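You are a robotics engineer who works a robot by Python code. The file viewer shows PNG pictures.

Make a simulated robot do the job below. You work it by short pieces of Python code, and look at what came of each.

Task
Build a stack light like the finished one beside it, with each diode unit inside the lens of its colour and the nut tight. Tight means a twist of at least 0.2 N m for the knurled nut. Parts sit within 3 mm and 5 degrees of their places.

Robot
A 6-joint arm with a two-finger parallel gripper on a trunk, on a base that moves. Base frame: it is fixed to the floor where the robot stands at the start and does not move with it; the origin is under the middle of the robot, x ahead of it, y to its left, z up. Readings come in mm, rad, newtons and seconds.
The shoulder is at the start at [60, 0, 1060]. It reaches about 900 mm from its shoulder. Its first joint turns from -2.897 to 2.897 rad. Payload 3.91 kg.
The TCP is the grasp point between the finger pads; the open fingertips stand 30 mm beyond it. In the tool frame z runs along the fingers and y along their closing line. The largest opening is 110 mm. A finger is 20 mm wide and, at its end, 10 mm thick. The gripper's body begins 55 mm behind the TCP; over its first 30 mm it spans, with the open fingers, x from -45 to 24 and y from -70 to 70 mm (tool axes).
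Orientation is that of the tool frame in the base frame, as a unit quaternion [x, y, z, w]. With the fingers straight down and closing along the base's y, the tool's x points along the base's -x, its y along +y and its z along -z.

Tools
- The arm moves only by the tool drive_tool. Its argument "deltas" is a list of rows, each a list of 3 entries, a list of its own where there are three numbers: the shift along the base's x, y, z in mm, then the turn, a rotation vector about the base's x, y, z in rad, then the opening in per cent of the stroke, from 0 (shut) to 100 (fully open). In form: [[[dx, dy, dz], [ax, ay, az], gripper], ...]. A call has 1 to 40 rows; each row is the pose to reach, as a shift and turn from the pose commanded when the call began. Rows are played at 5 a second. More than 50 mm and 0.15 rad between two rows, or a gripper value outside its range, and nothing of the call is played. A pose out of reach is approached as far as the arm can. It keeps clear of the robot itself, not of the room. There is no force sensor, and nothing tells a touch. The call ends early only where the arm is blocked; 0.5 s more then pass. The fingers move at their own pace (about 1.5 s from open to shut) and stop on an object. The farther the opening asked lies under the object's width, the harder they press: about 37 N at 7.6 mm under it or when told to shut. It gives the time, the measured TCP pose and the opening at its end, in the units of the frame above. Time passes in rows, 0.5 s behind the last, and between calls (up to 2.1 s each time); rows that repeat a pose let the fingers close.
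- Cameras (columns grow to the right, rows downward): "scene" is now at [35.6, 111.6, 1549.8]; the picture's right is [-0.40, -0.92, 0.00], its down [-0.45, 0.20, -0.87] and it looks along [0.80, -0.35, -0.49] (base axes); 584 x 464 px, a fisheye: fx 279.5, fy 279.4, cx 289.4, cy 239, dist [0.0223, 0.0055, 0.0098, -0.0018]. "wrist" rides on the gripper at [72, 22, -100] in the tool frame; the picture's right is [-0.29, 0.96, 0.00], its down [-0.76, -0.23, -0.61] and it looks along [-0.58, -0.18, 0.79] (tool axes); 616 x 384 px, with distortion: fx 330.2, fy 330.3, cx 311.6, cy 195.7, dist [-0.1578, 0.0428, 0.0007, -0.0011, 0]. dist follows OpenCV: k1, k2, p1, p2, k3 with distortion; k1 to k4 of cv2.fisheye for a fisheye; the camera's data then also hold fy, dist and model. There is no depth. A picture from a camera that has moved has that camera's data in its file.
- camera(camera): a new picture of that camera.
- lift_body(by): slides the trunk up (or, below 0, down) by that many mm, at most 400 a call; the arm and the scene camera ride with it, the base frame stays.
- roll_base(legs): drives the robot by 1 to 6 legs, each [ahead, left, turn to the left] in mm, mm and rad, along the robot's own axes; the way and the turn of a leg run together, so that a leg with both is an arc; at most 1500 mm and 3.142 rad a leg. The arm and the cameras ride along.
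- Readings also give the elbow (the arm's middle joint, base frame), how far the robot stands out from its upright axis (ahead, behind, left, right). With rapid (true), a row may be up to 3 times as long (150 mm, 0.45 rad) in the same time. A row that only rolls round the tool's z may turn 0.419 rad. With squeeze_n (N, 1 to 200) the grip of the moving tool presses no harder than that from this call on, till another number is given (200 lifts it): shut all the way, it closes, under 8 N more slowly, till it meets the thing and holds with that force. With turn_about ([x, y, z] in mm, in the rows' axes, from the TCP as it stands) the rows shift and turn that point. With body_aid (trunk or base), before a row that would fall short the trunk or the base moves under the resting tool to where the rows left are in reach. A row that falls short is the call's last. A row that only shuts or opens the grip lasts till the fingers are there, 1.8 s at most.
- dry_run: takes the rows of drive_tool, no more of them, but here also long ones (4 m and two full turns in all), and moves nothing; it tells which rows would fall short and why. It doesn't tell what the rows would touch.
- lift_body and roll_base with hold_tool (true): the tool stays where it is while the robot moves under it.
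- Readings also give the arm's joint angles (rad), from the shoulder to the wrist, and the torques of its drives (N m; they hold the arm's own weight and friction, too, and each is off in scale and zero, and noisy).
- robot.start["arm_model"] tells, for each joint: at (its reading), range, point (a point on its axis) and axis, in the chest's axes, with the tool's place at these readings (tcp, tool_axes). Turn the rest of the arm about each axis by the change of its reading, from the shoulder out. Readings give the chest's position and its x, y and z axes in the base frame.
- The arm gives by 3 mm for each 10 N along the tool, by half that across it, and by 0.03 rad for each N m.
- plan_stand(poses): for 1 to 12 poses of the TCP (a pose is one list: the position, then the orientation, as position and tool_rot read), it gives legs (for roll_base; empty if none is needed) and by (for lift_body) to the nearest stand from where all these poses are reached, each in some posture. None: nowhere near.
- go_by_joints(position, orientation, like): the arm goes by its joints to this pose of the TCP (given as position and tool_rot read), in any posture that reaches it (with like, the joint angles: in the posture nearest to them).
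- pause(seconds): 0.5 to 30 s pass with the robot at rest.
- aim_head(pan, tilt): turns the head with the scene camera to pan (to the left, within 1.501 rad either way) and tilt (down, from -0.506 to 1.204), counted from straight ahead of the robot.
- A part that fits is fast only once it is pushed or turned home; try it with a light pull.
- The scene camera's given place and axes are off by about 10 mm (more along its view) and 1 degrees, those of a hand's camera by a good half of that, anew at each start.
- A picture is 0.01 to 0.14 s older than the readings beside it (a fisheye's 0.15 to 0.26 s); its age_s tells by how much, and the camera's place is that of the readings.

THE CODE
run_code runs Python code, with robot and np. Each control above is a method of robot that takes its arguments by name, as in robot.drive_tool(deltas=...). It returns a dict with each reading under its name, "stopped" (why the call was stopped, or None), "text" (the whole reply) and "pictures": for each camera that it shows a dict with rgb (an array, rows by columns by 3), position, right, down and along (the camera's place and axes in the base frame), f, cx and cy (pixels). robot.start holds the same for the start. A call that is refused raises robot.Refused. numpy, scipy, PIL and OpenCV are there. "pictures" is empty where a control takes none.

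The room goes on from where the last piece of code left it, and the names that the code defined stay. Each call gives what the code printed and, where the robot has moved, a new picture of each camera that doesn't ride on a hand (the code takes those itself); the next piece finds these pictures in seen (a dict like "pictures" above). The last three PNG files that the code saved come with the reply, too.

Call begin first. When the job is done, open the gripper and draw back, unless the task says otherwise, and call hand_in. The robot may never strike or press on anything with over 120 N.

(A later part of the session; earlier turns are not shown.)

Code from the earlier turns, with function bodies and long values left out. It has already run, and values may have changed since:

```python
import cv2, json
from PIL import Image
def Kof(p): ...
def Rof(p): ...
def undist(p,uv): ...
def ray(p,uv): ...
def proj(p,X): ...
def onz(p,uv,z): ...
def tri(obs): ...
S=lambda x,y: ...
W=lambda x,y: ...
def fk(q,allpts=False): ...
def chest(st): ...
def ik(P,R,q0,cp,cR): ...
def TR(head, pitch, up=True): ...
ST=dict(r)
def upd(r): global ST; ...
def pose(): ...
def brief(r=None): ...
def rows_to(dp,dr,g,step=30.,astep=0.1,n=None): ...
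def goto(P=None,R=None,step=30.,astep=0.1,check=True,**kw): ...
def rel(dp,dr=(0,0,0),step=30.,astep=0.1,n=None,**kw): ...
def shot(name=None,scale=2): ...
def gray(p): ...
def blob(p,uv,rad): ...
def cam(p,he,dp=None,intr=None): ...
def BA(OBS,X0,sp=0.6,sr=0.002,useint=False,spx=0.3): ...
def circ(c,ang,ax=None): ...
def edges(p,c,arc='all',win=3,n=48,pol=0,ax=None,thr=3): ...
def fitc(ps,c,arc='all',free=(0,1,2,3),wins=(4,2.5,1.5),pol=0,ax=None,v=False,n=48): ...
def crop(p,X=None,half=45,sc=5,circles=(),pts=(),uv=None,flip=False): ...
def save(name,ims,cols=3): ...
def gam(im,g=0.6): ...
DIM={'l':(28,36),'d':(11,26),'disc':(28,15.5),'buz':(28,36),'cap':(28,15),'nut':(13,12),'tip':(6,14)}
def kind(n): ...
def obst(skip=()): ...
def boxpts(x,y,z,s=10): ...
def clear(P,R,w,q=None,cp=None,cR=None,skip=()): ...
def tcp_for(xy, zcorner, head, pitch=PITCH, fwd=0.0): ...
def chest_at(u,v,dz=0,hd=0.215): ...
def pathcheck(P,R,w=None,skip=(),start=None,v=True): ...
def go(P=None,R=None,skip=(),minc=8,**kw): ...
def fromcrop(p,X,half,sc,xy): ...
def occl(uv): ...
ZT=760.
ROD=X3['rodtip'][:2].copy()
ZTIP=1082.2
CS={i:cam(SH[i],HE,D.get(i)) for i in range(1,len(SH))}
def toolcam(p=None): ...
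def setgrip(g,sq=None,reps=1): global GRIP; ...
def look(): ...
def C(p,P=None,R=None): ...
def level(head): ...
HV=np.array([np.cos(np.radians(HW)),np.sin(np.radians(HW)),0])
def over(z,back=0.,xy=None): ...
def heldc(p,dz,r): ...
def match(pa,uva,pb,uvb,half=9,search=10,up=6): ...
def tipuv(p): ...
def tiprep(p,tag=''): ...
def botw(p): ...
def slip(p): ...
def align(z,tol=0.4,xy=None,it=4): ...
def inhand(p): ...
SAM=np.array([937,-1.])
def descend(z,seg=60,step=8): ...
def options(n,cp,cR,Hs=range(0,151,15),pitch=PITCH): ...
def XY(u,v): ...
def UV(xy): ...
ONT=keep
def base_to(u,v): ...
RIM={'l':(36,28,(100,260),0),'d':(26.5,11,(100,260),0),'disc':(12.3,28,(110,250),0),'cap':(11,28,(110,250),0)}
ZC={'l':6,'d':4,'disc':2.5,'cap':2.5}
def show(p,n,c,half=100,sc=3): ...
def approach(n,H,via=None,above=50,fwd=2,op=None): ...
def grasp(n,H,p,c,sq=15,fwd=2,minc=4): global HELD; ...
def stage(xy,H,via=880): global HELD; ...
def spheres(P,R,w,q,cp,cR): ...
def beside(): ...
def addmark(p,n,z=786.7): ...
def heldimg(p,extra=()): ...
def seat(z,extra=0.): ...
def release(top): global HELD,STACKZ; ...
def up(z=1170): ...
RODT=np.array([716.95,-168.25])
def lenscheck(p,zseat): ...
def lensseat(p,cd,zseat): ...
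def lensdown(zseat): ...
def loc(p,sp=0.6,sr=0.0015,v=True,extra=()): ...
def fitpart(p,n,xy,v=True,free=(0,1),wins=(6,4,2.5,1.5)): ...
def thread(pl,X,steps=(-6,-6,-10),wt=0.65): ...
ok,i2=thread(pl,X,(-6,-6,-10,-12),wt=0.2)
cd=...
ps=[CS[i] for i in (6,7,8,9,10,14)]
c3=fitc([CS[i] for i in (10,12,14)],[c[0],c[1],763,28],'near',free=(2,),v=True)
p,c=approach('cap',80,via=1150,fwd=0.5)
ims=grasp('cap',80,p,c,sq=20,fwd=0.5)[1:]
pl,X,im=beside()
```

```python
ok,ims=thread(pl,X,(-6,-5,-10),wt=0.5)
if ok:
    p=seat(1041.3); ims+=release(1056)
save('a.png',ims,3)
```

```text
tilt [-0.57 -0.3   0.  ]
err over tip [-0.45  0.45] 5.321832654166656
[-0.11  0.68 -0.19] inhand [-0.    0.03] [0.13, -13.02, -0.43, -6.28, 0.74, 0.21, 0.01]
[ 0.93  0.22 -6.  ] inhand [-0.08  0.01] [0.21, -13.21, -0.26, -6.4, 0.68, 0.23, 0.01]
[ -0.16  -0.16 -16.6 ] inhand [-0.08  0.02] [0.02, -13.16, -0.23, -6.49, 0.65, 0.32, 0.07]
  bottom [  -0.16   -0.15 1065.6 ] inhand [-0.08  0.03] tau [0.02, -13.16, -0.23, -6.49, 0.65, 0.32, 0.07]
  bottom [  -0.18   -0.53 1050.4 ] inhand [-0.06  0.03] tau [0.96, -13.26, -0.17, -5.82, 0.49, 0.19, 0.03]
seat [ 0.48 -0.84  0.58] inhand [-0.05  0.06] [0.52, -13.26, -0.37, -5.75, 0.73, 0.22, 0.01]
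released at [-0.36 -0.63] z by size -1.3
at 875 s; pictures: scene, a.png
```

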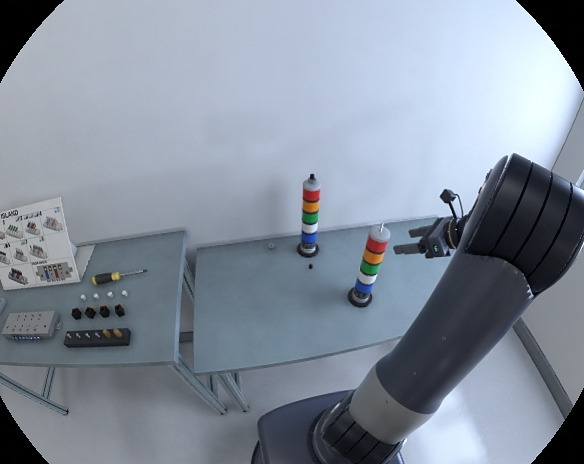

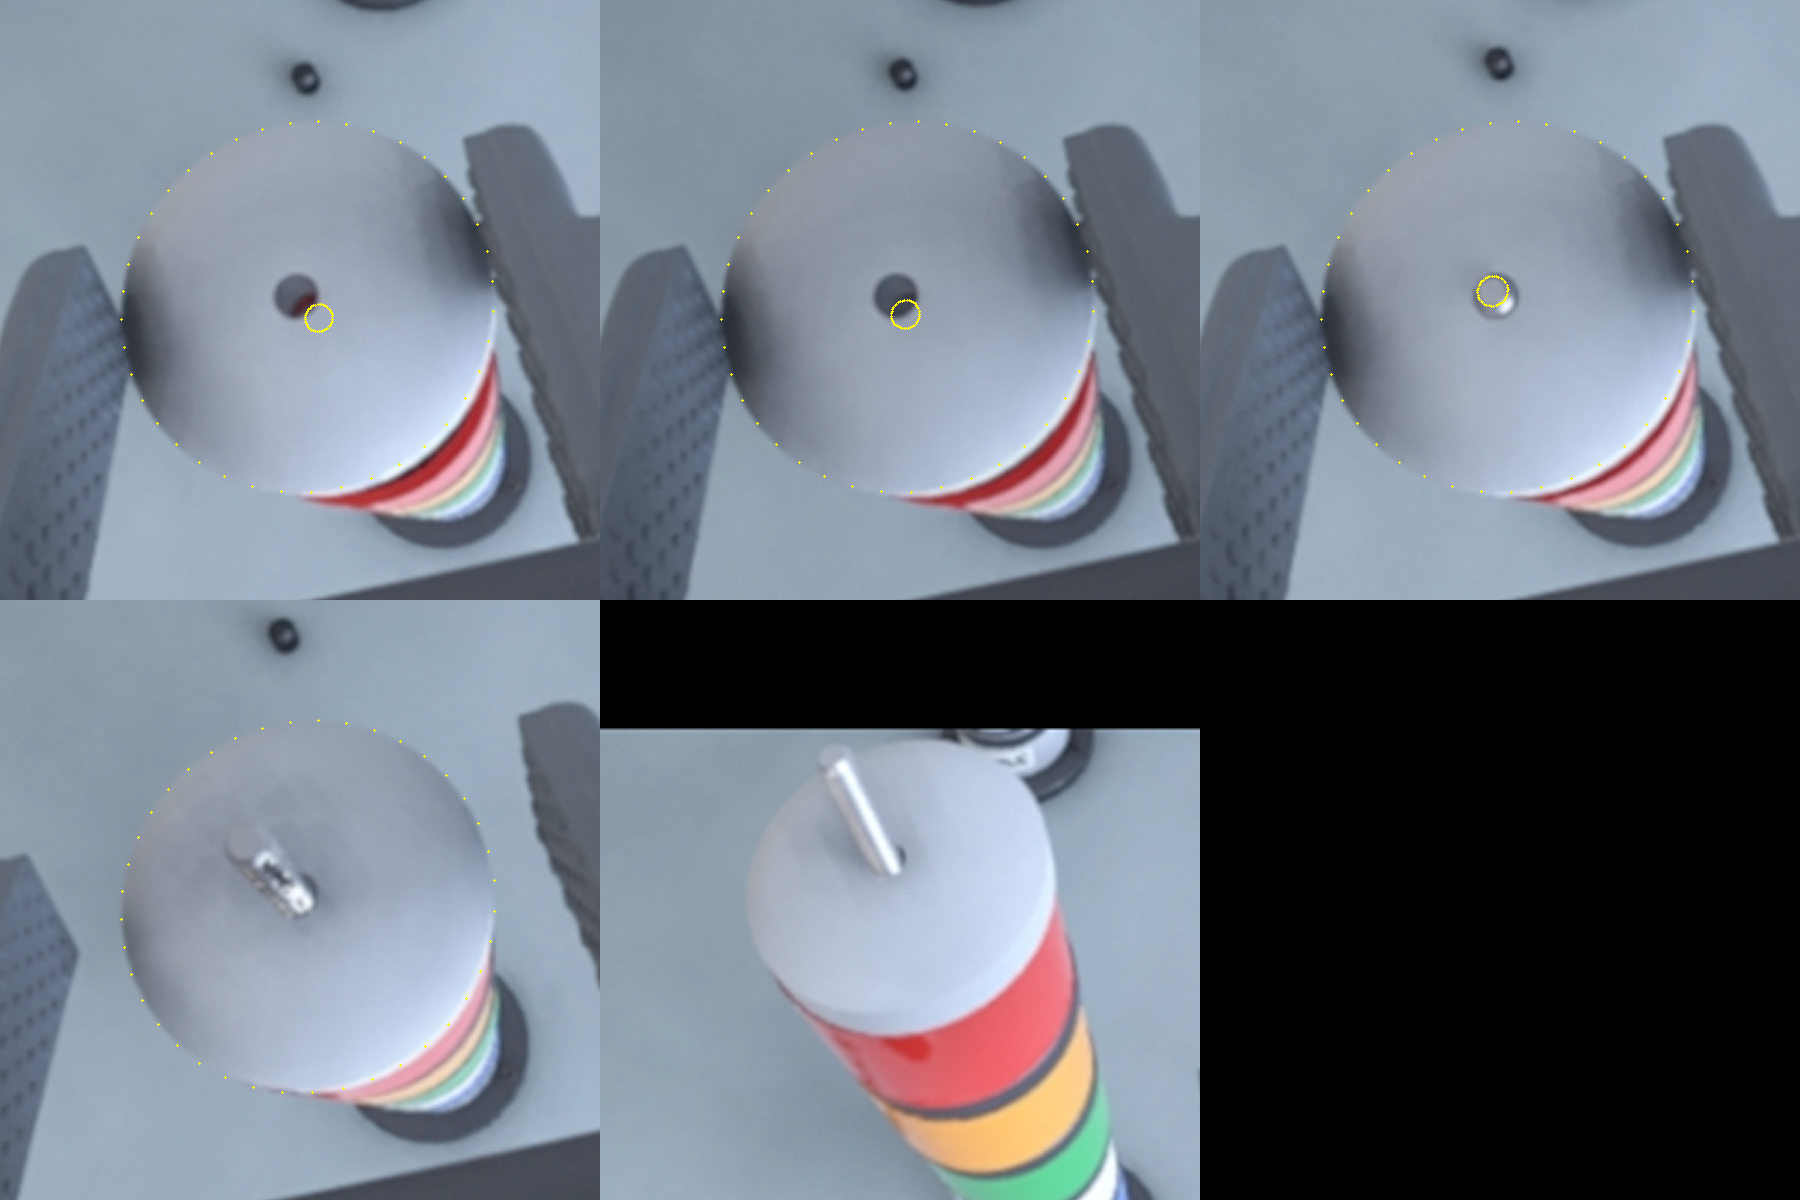

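```python
setgrip(100)
vs=[]
for back,z,pt in ((100,1050,0),(110,950,0),(110,860,8)):
    go(np.r_[ROD-back*HV[:2],z],TR(45,pt)); p=look(); vs.append(p)
Image.fromarray(np.hstack([cv2.resize(q['rgb'][0:280,180:460],None,fx=2,fy=2,interpolation=cv2.INTER_CUBIC) for q in vs])).save('a.png')
def bands(ps,xy):
    for z in (790,824,860,870,906,916,952,962,998,1008,1044):
        pp=[q for q in ps if not occl(proj(q,np.r_[xy+28*(q['position'][:2]-xy)/np.linalg.norm(q['position'][:2]-xy),z]))]
        print(z,[float(fitc([q],[*xy,z,28],(-50,50),free=(2,),wins=(4,2,1.5))[2].round(1)) for q in pp],end='; ')
    print()
bands(vs,ROD)
```

```text
790 [790.3]; 824 [823.2]; 860 [859.6, 859.5]; 870 [868.6, 868.9]; 906 [905.6]; 916 [915.1]; 952 [950.4, 951.7]; 962 [959.7, 961.2]; 998 [996.6, 997.8]; 1008 [1006.0]; 1044 [1042.3];
at 882 s; pictures: scene, a.png
```

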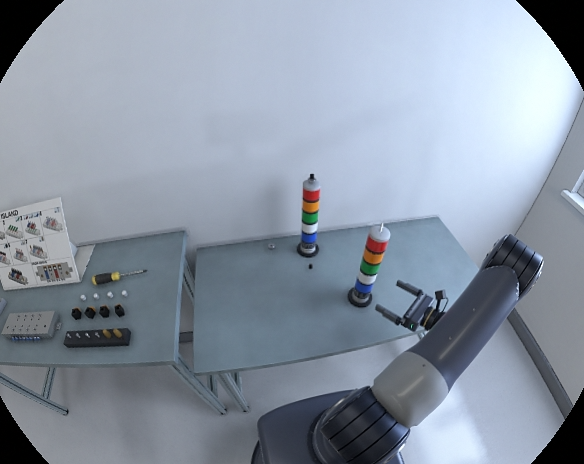

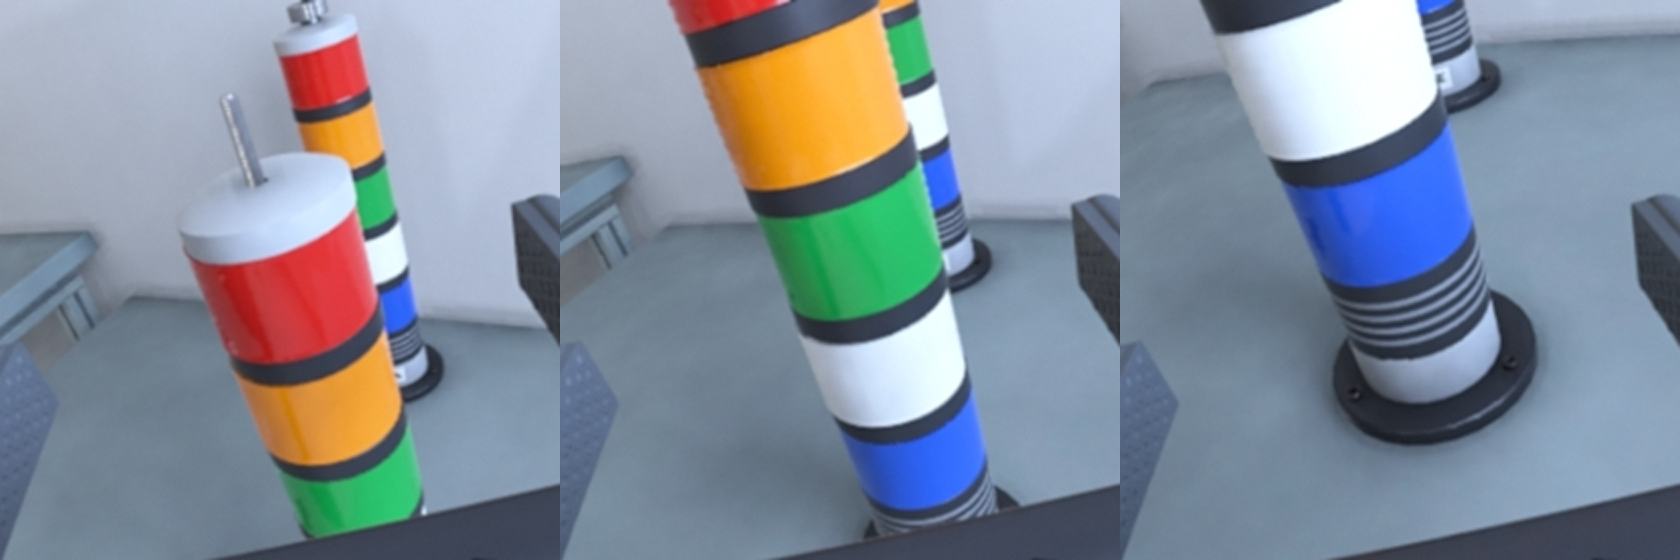

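```python
ims=[gam(crop(CS[15],[*SAM,1070],half=40,sc=7,flip=True,circles=[[*SAM,1057,12],[*SAM,1069,12],[*SAM,1073,6.5],[*SAM,1088,4]])),
     gam(crop(CS[17],[*ONT['nut'],767],half=40,sc=7,flip=True,circles=[[*ONT['nut'],760,12],[*ONT['nut'],773,12]])),
     gam(crop(CS[17],[*ONT['tip'],767],half=40,sc=7,flip=True,circles=[[*ONT['tip'],760,6.5],[*ONT['tip'],776,4]]))]
save('a.png',ims,3)
go(np.r_[ROD-110*HV[:2],1000],TR(45,20)); go(np.r_[ROD-110*HV[:2],1170],TR(45,42))
print(options('nut',*chest(ST),Hs=range(20,71,5)),options('tip',*chest(ST),Hs=range(-30,71,5)))
```

```text
[(25, 24), (30, 18), (35, 11)] [(-30, 22), (-25, 24), (-20, 26), (-15, 27), (-10, 30), (-5, 31), (15, 30), (20, 22), (25, 8)]
at 885 s; pictures: scene, a.png
```

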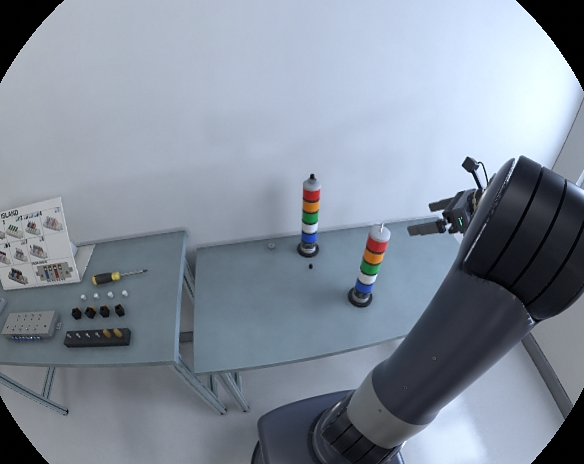

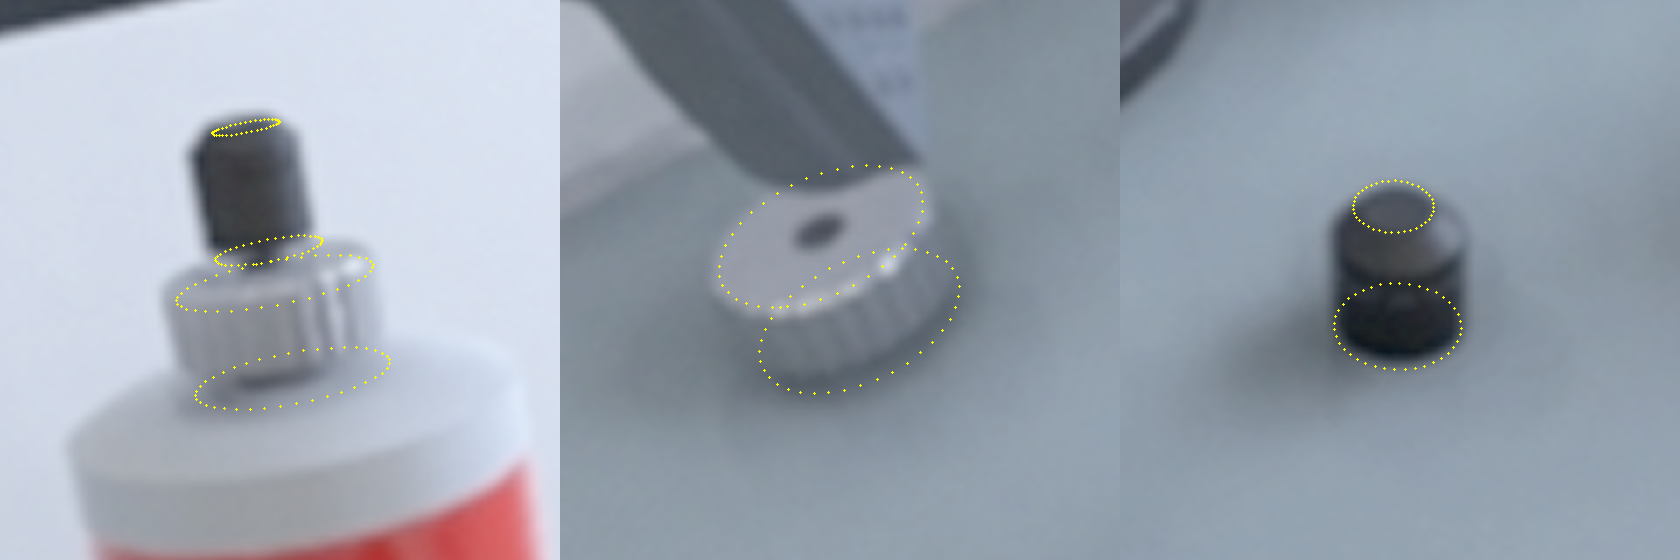

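```python
RIM['nut']=(13,13,(100,260),0); DIM['nut']=(13,13); ZC['nut']=3.5
setgrip(42)
go((700,60,1190),TR(45,42)); go((800,110,1150),TR(35,42))
p,c=approach('nut',28,via=1120,fwd=0.5); cz=fitpart(p,'nut',c[:2],free=(0,1,3),wins=(2,1.5))
save('a.png',[show(p,'nut',c,half=60,sc=6)],1); Image.fromarray(p['rgb']).save('w.png'); brief()
```

```text
[945.5  137.42 773.    13.  ] score 39.9 of 60
moved by [ 0.92 -0.85]
[945.75 137.73 773.    12.68] n 48 med 0.1
t 897.1 pos [932.3, 130.2, 840.3] q [0.886, 0.22, 0.396, -0.097] w 43.6 stop None
  J [0.012, 1.178, 0.0, 1.134, 1.539, 0.197, 1.417] tau [0.34, -23.34, -0.12, -5.36, 0.17, 0.13, 0.01] base [195.0, -73.9, 0.225] chest [199.9, -72.5, 1060.3]
at 898 s; pictures: scene, a.png, w.png
```

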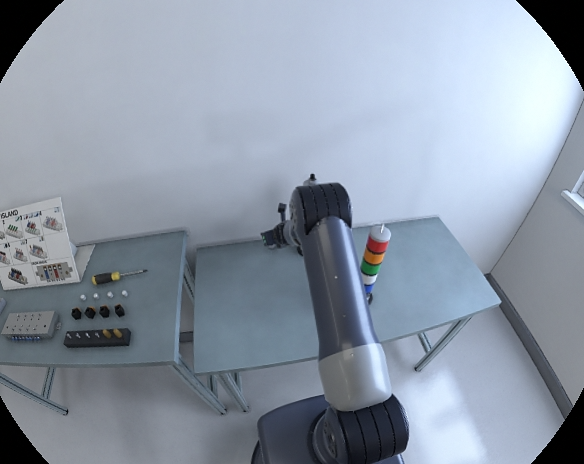

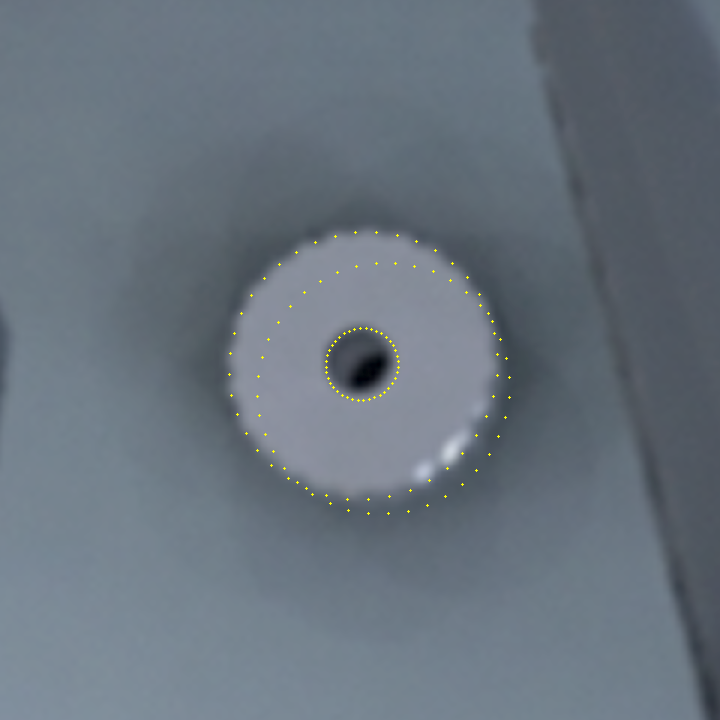

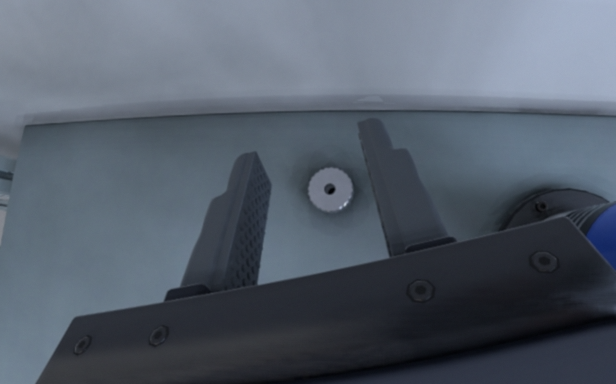

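```python
RIM['nut']=(13,12.7,(100,260),0); DIM['nut']=(12.7,13)
c=fitpart(p,'nut',c[:2]); ims=grasp('nut',28,p,c,sq=15,fwd=0.5)[1:]
rel([0,0,40]); P,R=pose(); go(P+[-120,20,20],TR(40,42))
ims.append(stage(np.array([690.,140.]),55,via=870))
go((690,140,880),TR(80,70)); go((690,140,860),TR(100,90))
p=look(); c=fitpart(p,'nut',ONT['nut']); ims.append(show(p,'nut',c)); save('a.png',ims,2); brief()
```

```text
[945.73 137.71 773.    12.7 ] score 52.5 of 60
clear ((19.3, 'body', 'sample'), 1.3747211411494044e-12)
[945.19 137.85 773.    12.7 ] score 45.8 of 60
last step [ 1.28  0.12 -6.  ]
[945.66 139.09 773.    12.7 ] score 38.8 of 60
width 25.1 bot [-12.62   0.65  30.86] z by size -1.29 corner z 2.5214695003503493
inhand [-0.03 -0.16]
set down [687.94 140.22 761.27] [-0.07 -0.19]
[688.1  140.57 773.    12.7 ] score 37.7 of 60
[687.78 140.61 773.    12.7 ] score 37.2 of 60
t 916.8 pos [688.0, 140.1, 860.7] q [0.641, 0.768, 0.0, -0.001] w 41.1 stop None
  J [-0.206, 0.853, 0.0, 1.491, -0.002, 0.799, 1.824] tau [0.4, -18.52, -0.14, -4.38, -0.14, 0.05, 0.03] base [195.0, -73.8, 0.225] chest [199.5, -72.2, 1060.2]
at 917 s; pictures: scene, a.png
```

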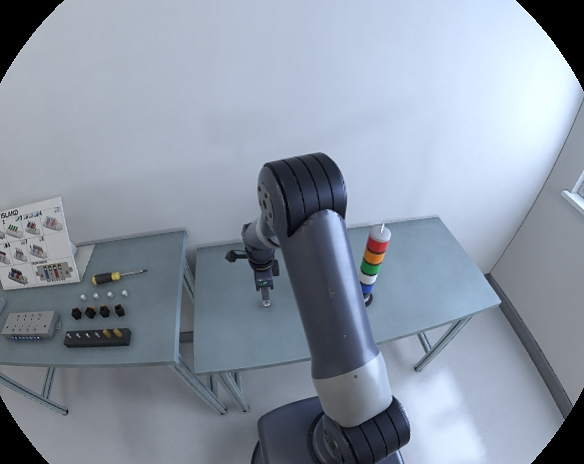

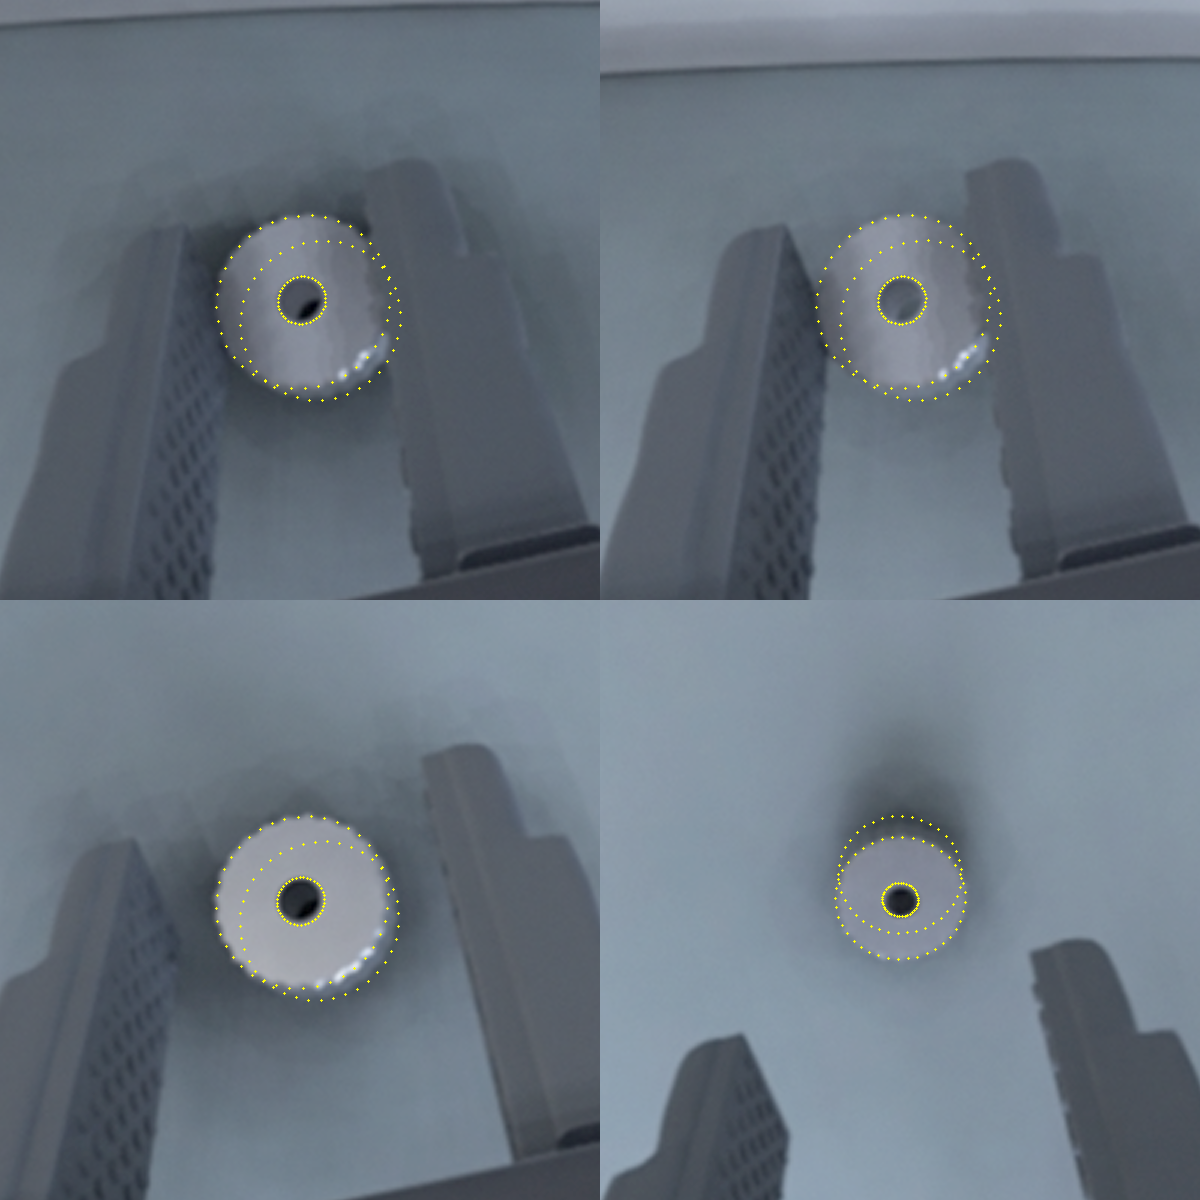

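```python
def vert_err(p):
    return np.cross(p['R'][:,2],[0,0,-1.])
def intool(p,X): return p['R'].T@(np.array(X)-p['P'])
rel(np.r_[c[:2]-p['P'][:2],ZT+40-p['P'][2]],vert_err(p),step=15)
p=look(); c=fitpart(p,'nut',c[:2]); print(p['P'],vert_err(p)*1e3,intool(p,c[:3]))
rel(np.r_[c[:2]-p['P'][:2],ZT+33.2-p['P'][2]],step=4)
setgrip(0,10); p=look(); c=fitpart(p,'nut',c[:2]); print(p['P'],ST['gripper_width'],intool(p,c[:3])); ims=[show(p,'nut',c,60,5)]
setgrip(36); rel([0,0,0],[0,0,np.pi/2],astep=0.2)
p=look(); c=fitpart(p,'nut',c[:2]); print(p['P'],intool(p,c[:3])); ims.append(show(p,'nut',c,60,5))
setgrip(0,20); p=look(); c=fitpart(p,'nut',c[:2]); print(p['P'],ST['gripper_width'],intool(p,c[:3]),vert_err(p)*1e3); ims.append(show(p,'nut',c,60,5))
save('a.png',ims,3); brief()
```

```text
[688.01 139.95 773.    12.7 ] score 32.0 of 60
[688.2  141.02 800.15] [-1.61 -1.58 -0.  ] [-1.07 -0.35 27.15]
[688.06 140.36 773.    12.7 ] score 32.9 of 60
[687.65 139.96 792.69] 24.9 [ 0.33  0.42 19.7 ]
[687.52 141.87 773.    12.7 ] score 38.0 of 60
[688.58 140.51 792.28] [ 0.64  1.52 19.29]
[687.7  140.97 773.    12.7 ] score 26.7 of 60
[688.24 140.35 792.61] 24.4 [ 0.33  0.67 19.61] [-1.07 -4.9  -0.  ]
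t 926.6 pos [689.5, 140.4, 792.1] q [-0.088, 0.996, 0.001, -0.002] w 24.4 stop None
  J [-0.201, 1.002, 0.0, 1.473, 0.005, 0.668, 0.246] tau [0.55, -19.36, -0.18, -3.86, -0.06, 0.13, -0.04] base [195.0, -73.9, 0.225] chest [199.6, -72.3, 1060.2]
at 927 s; pictures: scene, a.png
```

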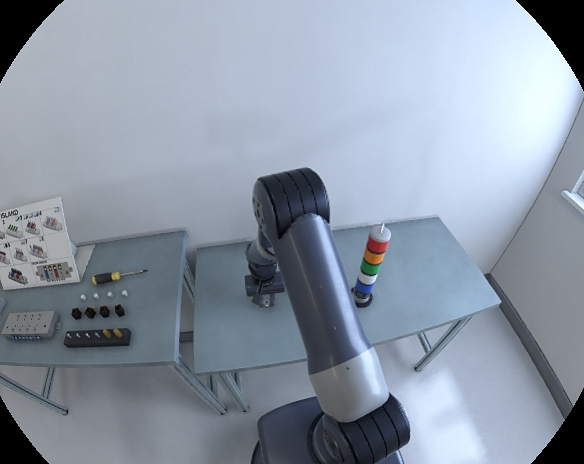

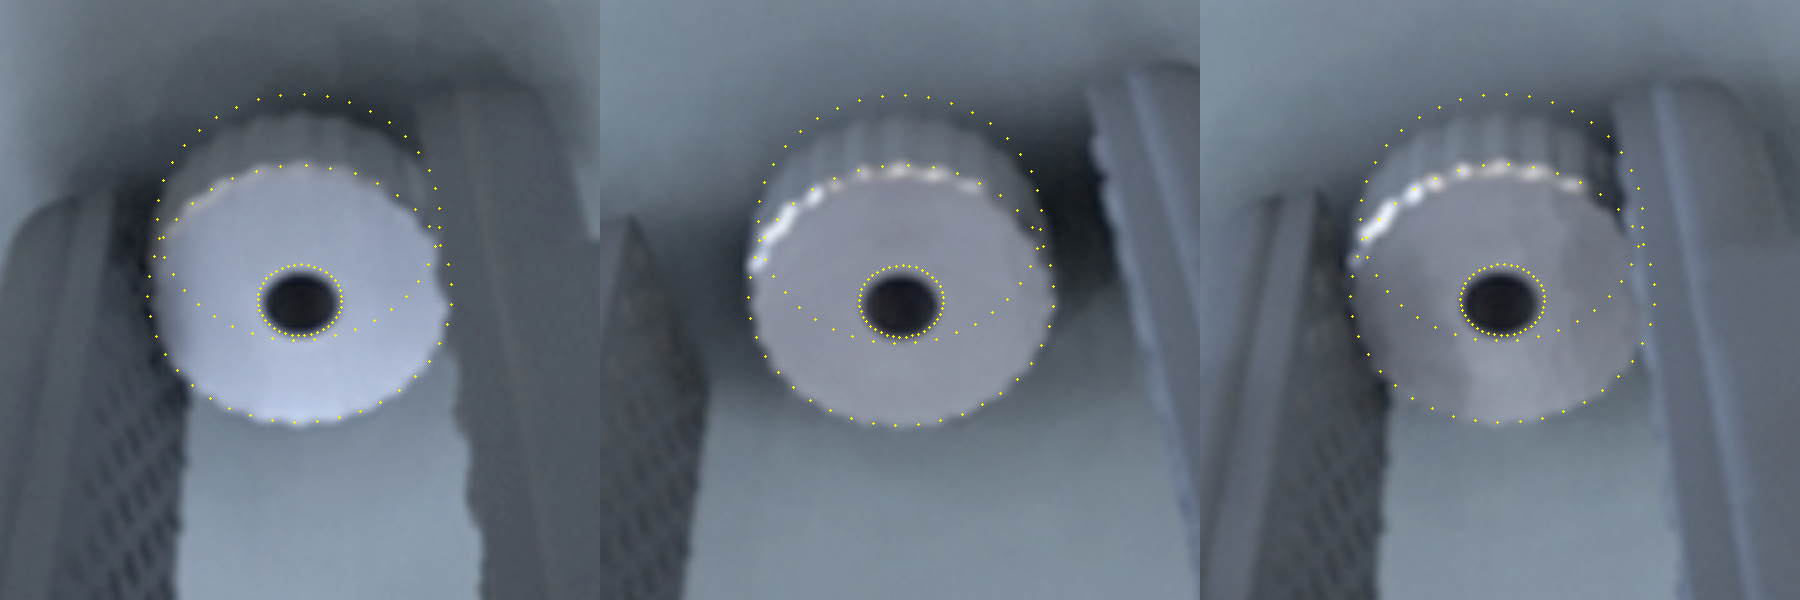

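```python
HELD=dict(n='nut',bot=p['R'].T@(np.r_[c[:2],ZT]-p['P'])-[0.3,0.1,0],ax=np.array([0,0,-1.]),img=p,rim=RIM['nut'],h=13,r=12.7); del ONT['nut']
print(HELD['bot'])
rel([0,0,20],step=7)
RV=lambda h:TR(h,90,False)
P,R=pose(); go((690,100,1200),RV(10)); go(np.r_[ROD,1200],RV(10)); go(np.r_[RODT,ZTIP+35+32.6],RV(10))
def roll(a,dz=0.,dxy=(0,0),astep=0.3,**kw):
    return rel(np.r_[dxy,dz],[0,0,a],step=30,astep=astep,**kw)
J7=lambda:ST['joint angles'][6]
vs=[]
roll(J7()-2.0)
for k in range(4):
    if k: roll(np.pi/2)
    p=look(); vs.append(p); print(p['P']-np.r_[RODT,ZTIP],vert_err(p)*1e3,J7(),inhand(p))
save('a.png',[crop(q,np.r_[RODT,ZTIP-8],half=45,sc=7,circles=[[*RODT,ZTIP,2.2],[*RODT,1055,3.4]]) for q in vs],2)
Image.fromarray(p['rgb']).save('w.png')
```

```text
[-0.03  0.54 32.61]
[-2.6   0.59 68.24] [0.09 0.69 0.  ] 1.998 [0.14 0.51]
[-2.65 -0.89 68.75] [ 0.88 -0.74  0.  ] 0.428 [-0.33  0.37]
[-1.77  0.06 67.68] [ 1.72 -2.37  0.  ] -1.145 [-0.15 -0.08]
[-2.45  0.76 67.28] [-0.44 -0.56 -0.  ] -2.714 [ 0.45 -0.2 ]
at 944 s; pictures: scene, a.png, w.png
```

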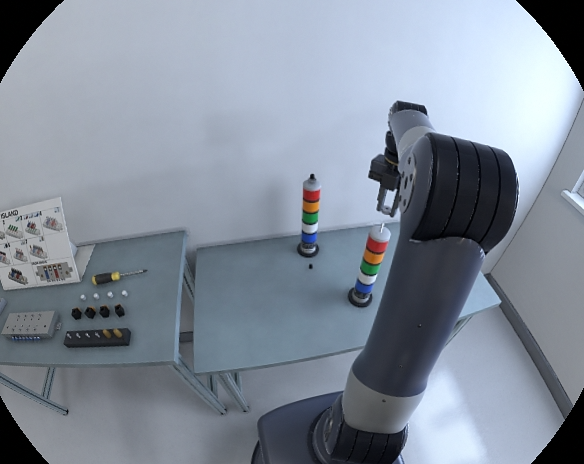

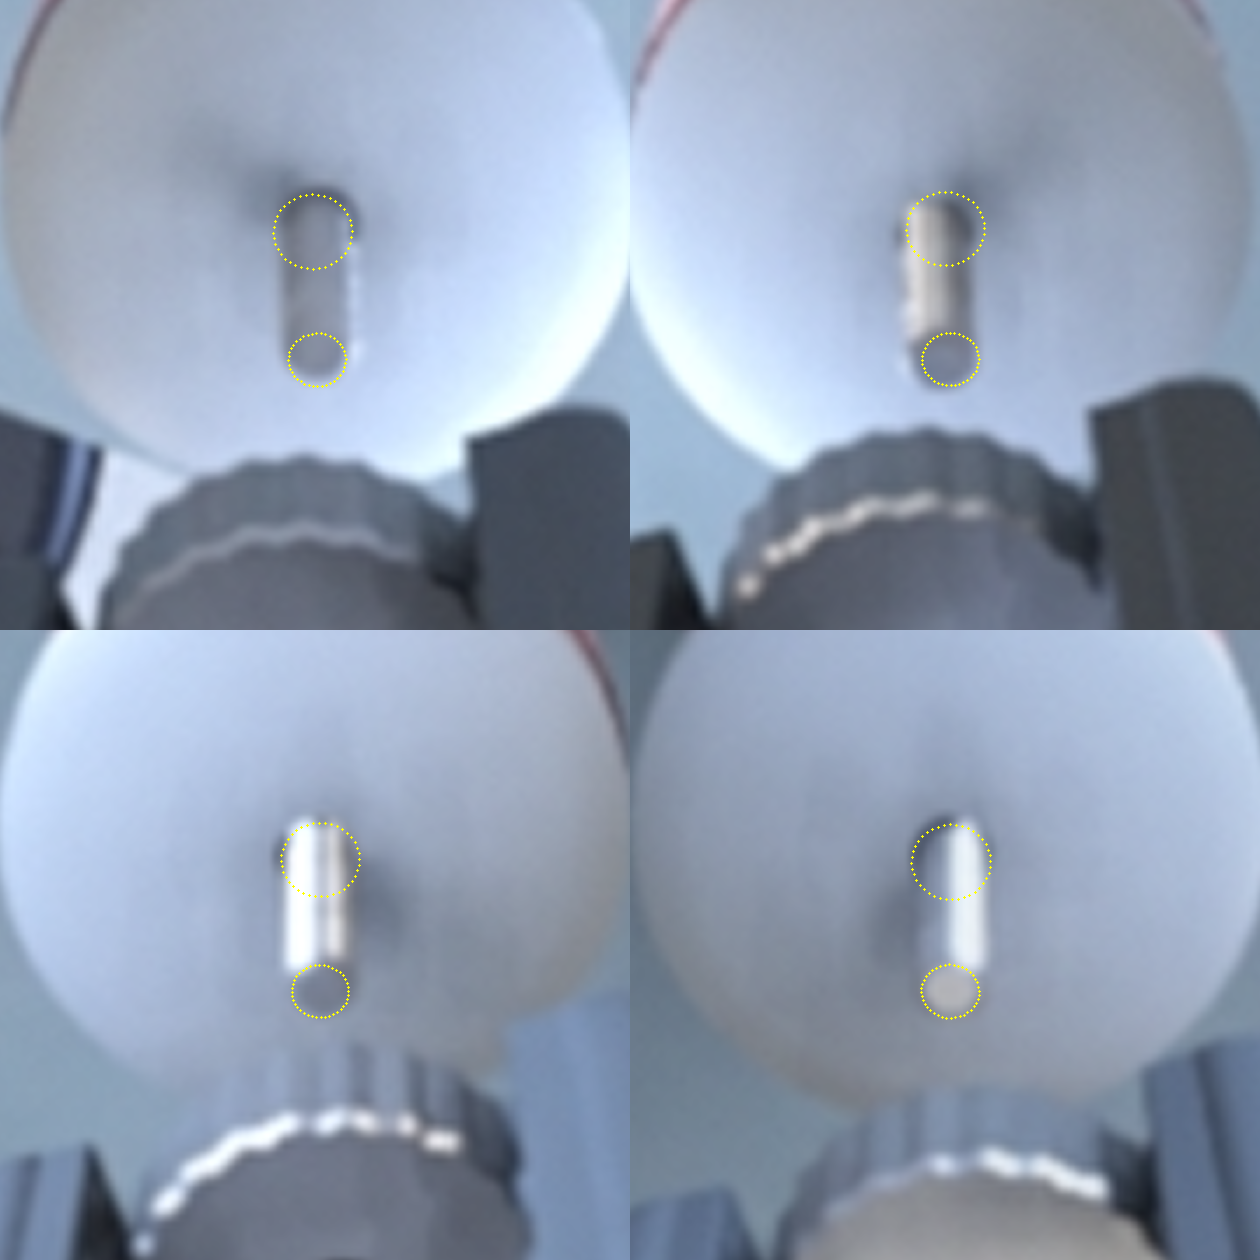

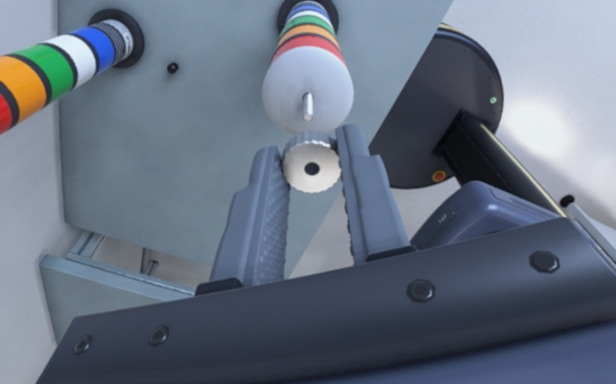

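```python
CZ=68.0-32.6   # commanded height of the nut's underside over the tip
def cmd(dp=(0,0,0),a=0.,step=3,astep=0.3,**kw):
    global CZ
    CZ+=dp[2]; return rel(dp,[0,0,a],step=step,astep=astep,**kw)
def hole(p):
    X=botw(p)+[0,0,13]; return blob(p,proj(p,X),8.)
def stat(tag='',n=3):
    p=look(); T=[ST['joint torques']]+[robot.pause(seconds=0.5)['joint torques'] for _ in range(n-1)]
    print(tag,'cmd %.1f'%CZ,'bot',botw(p)-np.r_[RODT,ZTIP],'hole px',hole(p) if HELD else None,'J7',J7(),'tau',np.mean(T,0),'w',ST['gripper_width']); return p
cmd([2.37,-0.13,-30],step=10); p=stat('above')
cmd([0,0,-3.4]); p=stat()
cmd([0,0,-2]); p=stat()
cmd([0,0,-2]); p=stat()
cmd([0,0,-1.5]); p=stat()
save('a.png',[crop(p,botw(p),half=70,sc=5)],1)
```

```text
above cmd 5.4 bot [-0.51 -0.49  6.46] hole px [311.57 168.2 ] J7 -2.712 tau [  0.29 -15.59  -0.19  -6.87  -0.08  -0.     0.03] w 24.4
 cmd 2.0 bot [-0.5   0.4   2.61] hole px [311.57 168.19] J7 -2.71 tau [  0.25 -15.63  -0.25  -6.9   -0.09   0.03   0.02] w 24.4
 cmd -0.0 bot [-1.04  0.13  1.28] hole px [311.57 168.19] J7 -2.71 tau [  0.23 -15.46  -0.23  -6.89  -0.09  -0.03   0.02] w 24.4
 cmd -2.0 bot [ 0.97 -0.86 -1.07] hole px [311.56 168.2 ] J7 -2.712 tau [  0.23 -15.54  -0.19  -6.86  -0.11   0.     0.04] w 24.4
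 cmd -3.5 bot [ 0.31 -0.11 -3.  ] hole px [311.57 168.18] J7 -2.712 tau [  0.24 -15.35  -0.1   -7.21  -0.1   -0.31   0.02] w 24.4
at 955 s; pictures: scene, a.png
```

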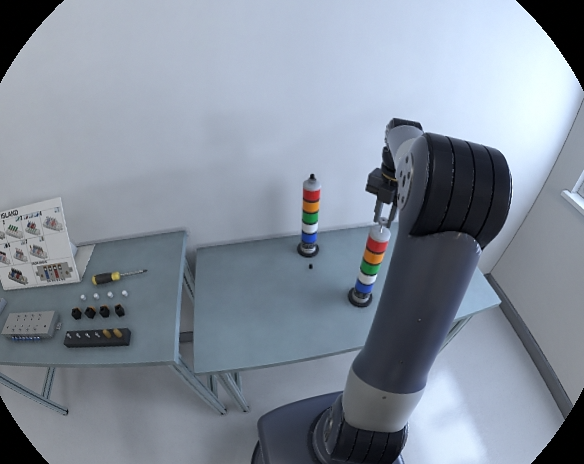

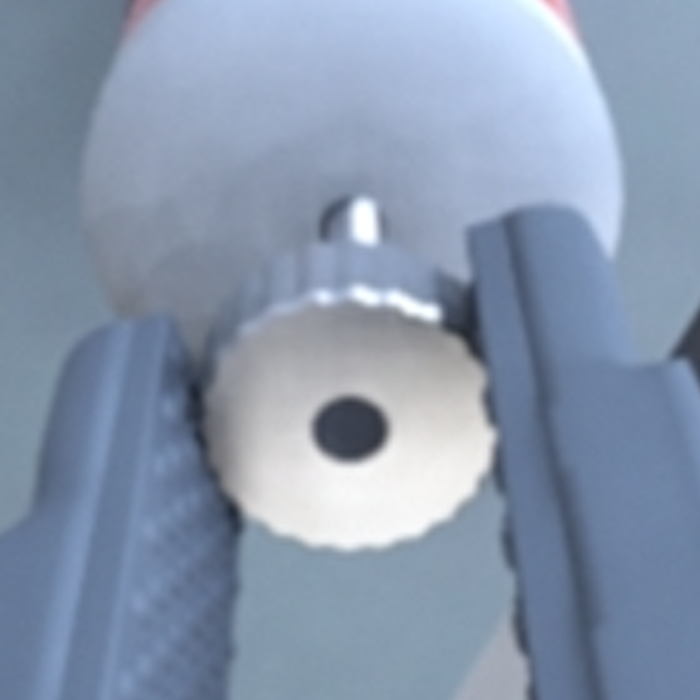

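```python
for k in range(5):
    cmd([0,0,-1.3]); p=stat()
    if abs(ST['joint torques'][1]+15.55)>1.8: break
save('a.png',[crop(p,botw(p),half=70,sc=5)],1)
```

```text
cmd -4.8 bot [-0.04 -0.41 -4.16] hole px [311.58 168.17] J7 -2.71 tau [ -0.1  -15.04  -0.29  -7.14   0.07  -0.41   0.03] w 24.4
 cmd -6.1 bot [ 0.4   0.58 -5.98] hole px [311.55 168.19] J7 -2.712 tau [  0.31 -15.34  -0.14  -6.84  -0.07   0.01   0.  ] w 24.4
 cmd -7.4 bot [ 0.13 -0.15 -7.29] hole px [311.54 168.2 ] J7 -2.71 tau [  0.32 -15.57  -0.19  -6.72  -0.07  -0.01   0.02] w 24.4
 cmd -8.7 bot [ 0.27  0.76 -8.41] hole px [311.54 168.29] J7 -2.71 tau [  0.26 -15.71  -0.12  -6.77  -0.05  -0.03   0.03] w 24.4
 cmd -10.0 bot [-0.17  0.38 -9.67] hole px [311.27 169.5 ] J7 -2.71 tau [  0.3  -15.45  -0.28  -6.78  -0.06  -0.05   0.02] w 24.4
at 965 s; pictures: scene, a.png
```

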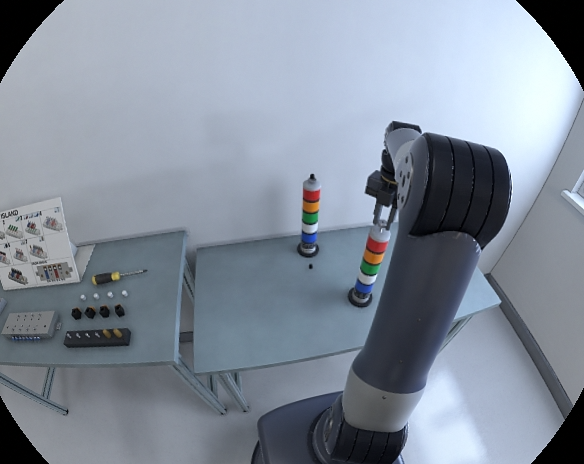

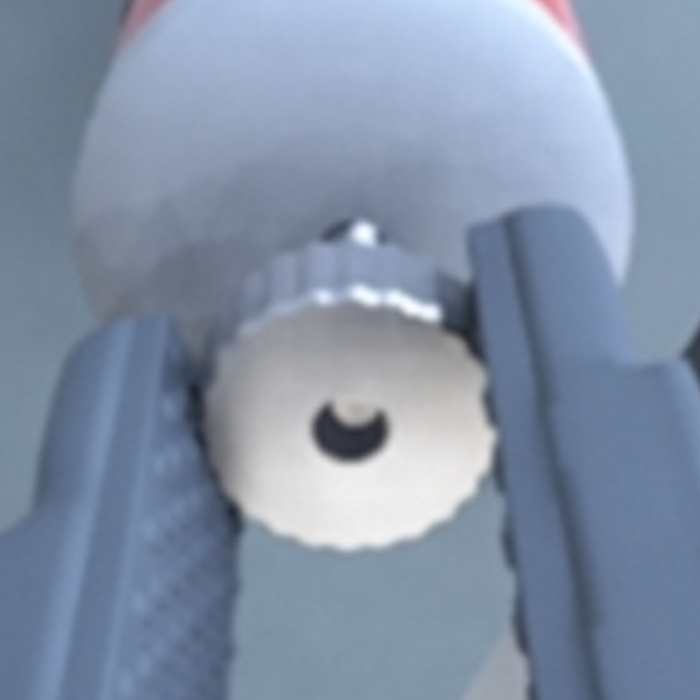

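```python
for k in range(11):
    cmd([0,0,-1.5]); p=stat(n=2)
    if abs(ST['joint torques'][1]+15.6)>1.8: break
save('a.png',[crop(p,botw(p),half=70,sc=5)],1)
```

```text
cmd -11.5 bot [-0.39  0.04 -9.38] hole px [311.31 169.65] J7 -2.71 tau [  0.28 -15.94  -0.23  -6.58  -0.08  -0.04   0.  ] w 24.4
 cmd -13.0 bot [ -0.83  -0.75 -12.08] hole px [312.18 169.34] J7 -2.712 tau [  0.4  -15.47  -0.16  -6.77  -0.06  -0.01   0.  ] w 24.4
 cmd -14.5 bot [ -1.34  -0.93 -14.01] hole px [310.73 168.02] J7 -2.712 tau [  0.3  -15.99  -0.26  -6.56  -0.07  -0.02   0.01] w 24.4
 cmd -16.0 bot [  0.37   0.13 -15.23] hole px [310.17 167.24] J7 -2.712 tau [  0.35 -15.83  -0.08  -6.71  -0.07  -0.06  -0.03] w 24.4
 cmd -17.5 bot [ -0.06  -0.   -16.85] hole px [309.51 167.66] J7 -2.71 tau [  0.1  -15.38  -0.12  -6.69   0.01  -0.14   0.  ] w 24.4
 cmd -19.0 bot [  0.16  -1.35 -17.78] hole px [310.26 166.73] J7 -2.712 tau [  0.   -15.93  -0.14  -6.62  -0.1   -0.03   0.04] w 24.4
 cmd -20.5 bot [ -0.87  -0.75 -19.88] hole px [310.45 164.12] J7 -2.712 tau [  0.44 -15.66  -0.32  -6.44  -0.1   -0.02   0.  ] w 24.4
 cmd -22.0 bot [ -1.25  -0.77 -21.45] hole px [310.48 159.09] J7 -2.712 tau [  0.23 -15.65  -0.21  -6.71  -0.11  -0.01   0.03] w 24.4
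 cmd -23.5 bot [  0.33  -0.43 -23.46] hole px [311.55 156.21] J7 -2.712 tau [  0.2  -16.48  -0.2   -7.26  -0.06  -0.12   0.01] w 24.4
 cmd -25.0 bot [  0.27  -0.47 -23.44] hole px [311.58 156.47] J7 -2.712 tau [  0.14 -15.08  -0.17  -5.73  -0.07   0.21   0.01] w 24.4
 cmd -26.5 bot [  0.29  -0.45 -23.43] hole px [311.63 156.13] J7 -2.712 tau [  0.3  -12.16  -0.33  -4.37  -0.04   0.24   0.03] w 24.4
at 982 s; pictures: scene, a.png
```

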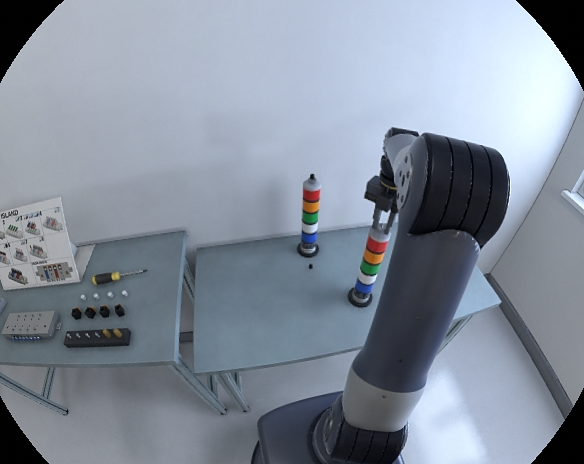

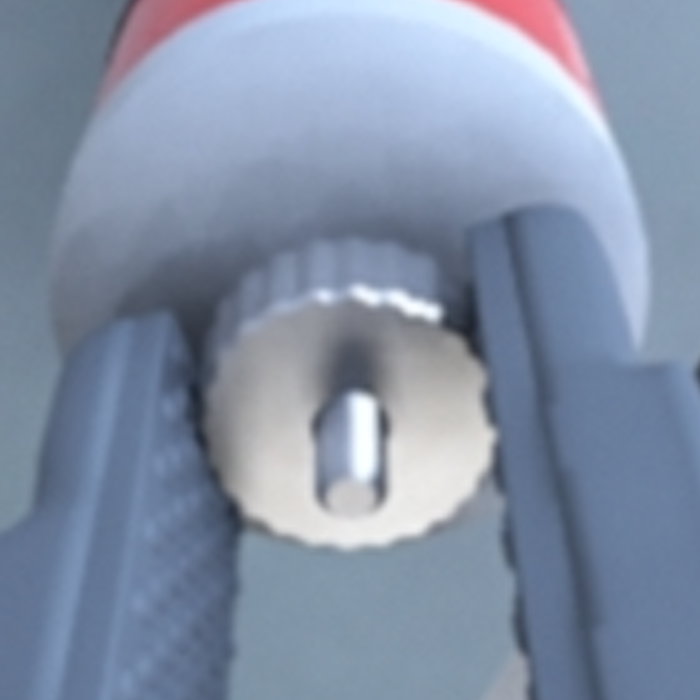

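```python
def stat(tag='',n=3):
    p=look(); T=[ST['joint torques']]+[robot.pause(seconds=0.5)['joint torques'] for _ in range(n-1)]
    p['tau']=np.mean(T,0)
    print(tag,'cmd %.1f'%CZ,'nut',p['P']-[0,0,32.6]-np.r_[RODT,ZTIP],'J7',J7(),'tau',p['tau'],'w',ST['gripper_width']); return p
cmd([0,0,0.5])
ims=[]
for k in range(6):
    cmd([0,0,-0.14],-0.92,astep=0.2); p=stat(n=3); ims.append(crop(p,uv=(311,160),half=60,sc=4))
    if abs(p['tau'][6])>0.15: break
save('a.png',ims,3)
```

```text
cmd -26.1 nut [  1.16   0.29 -23.33] J7 -1.799 tau [ -0.2  -13.7   -0.26  -5.79   0.05  -0.18   0.04] w 24.4
 cmd -26.3 nut [  0.56  -0.77 -24.31] J7 -0.876 tau [  0.91 -12.64  -0.13  -5.43  -0.37  -0.32   0.03] w 24.4
 cmd -26.4 nut [  0.45  -0.94 -23.33] J7 0.04 tau [  1.21 -12.62  -0.21  -4.45  -0.43   0.21   0.05] w 24.4
 cmd -26.6 nut [  0.21  -0.63 -22.92] J7 0.963 tau [ -0.14 -12.65  -0.24  -5.16   0.12  -0.16   0.04] w 24.4
 cmd -26.7 nut [ -0.02  -0.76 -23.48] J7 1.878 tau [  0.2  -12.95  -0.14  -4.09  -0.03   0.25   0.07] w 24.4
 cmd -26.8 nut [ -0.11  -0.54 -24.  ] J7 2.798 tau [  1.3  -13.79  -0.24  -5.02  -0.47   0.27   0.04] w 24.4
at 999 s; pictures: scene, a.png
```

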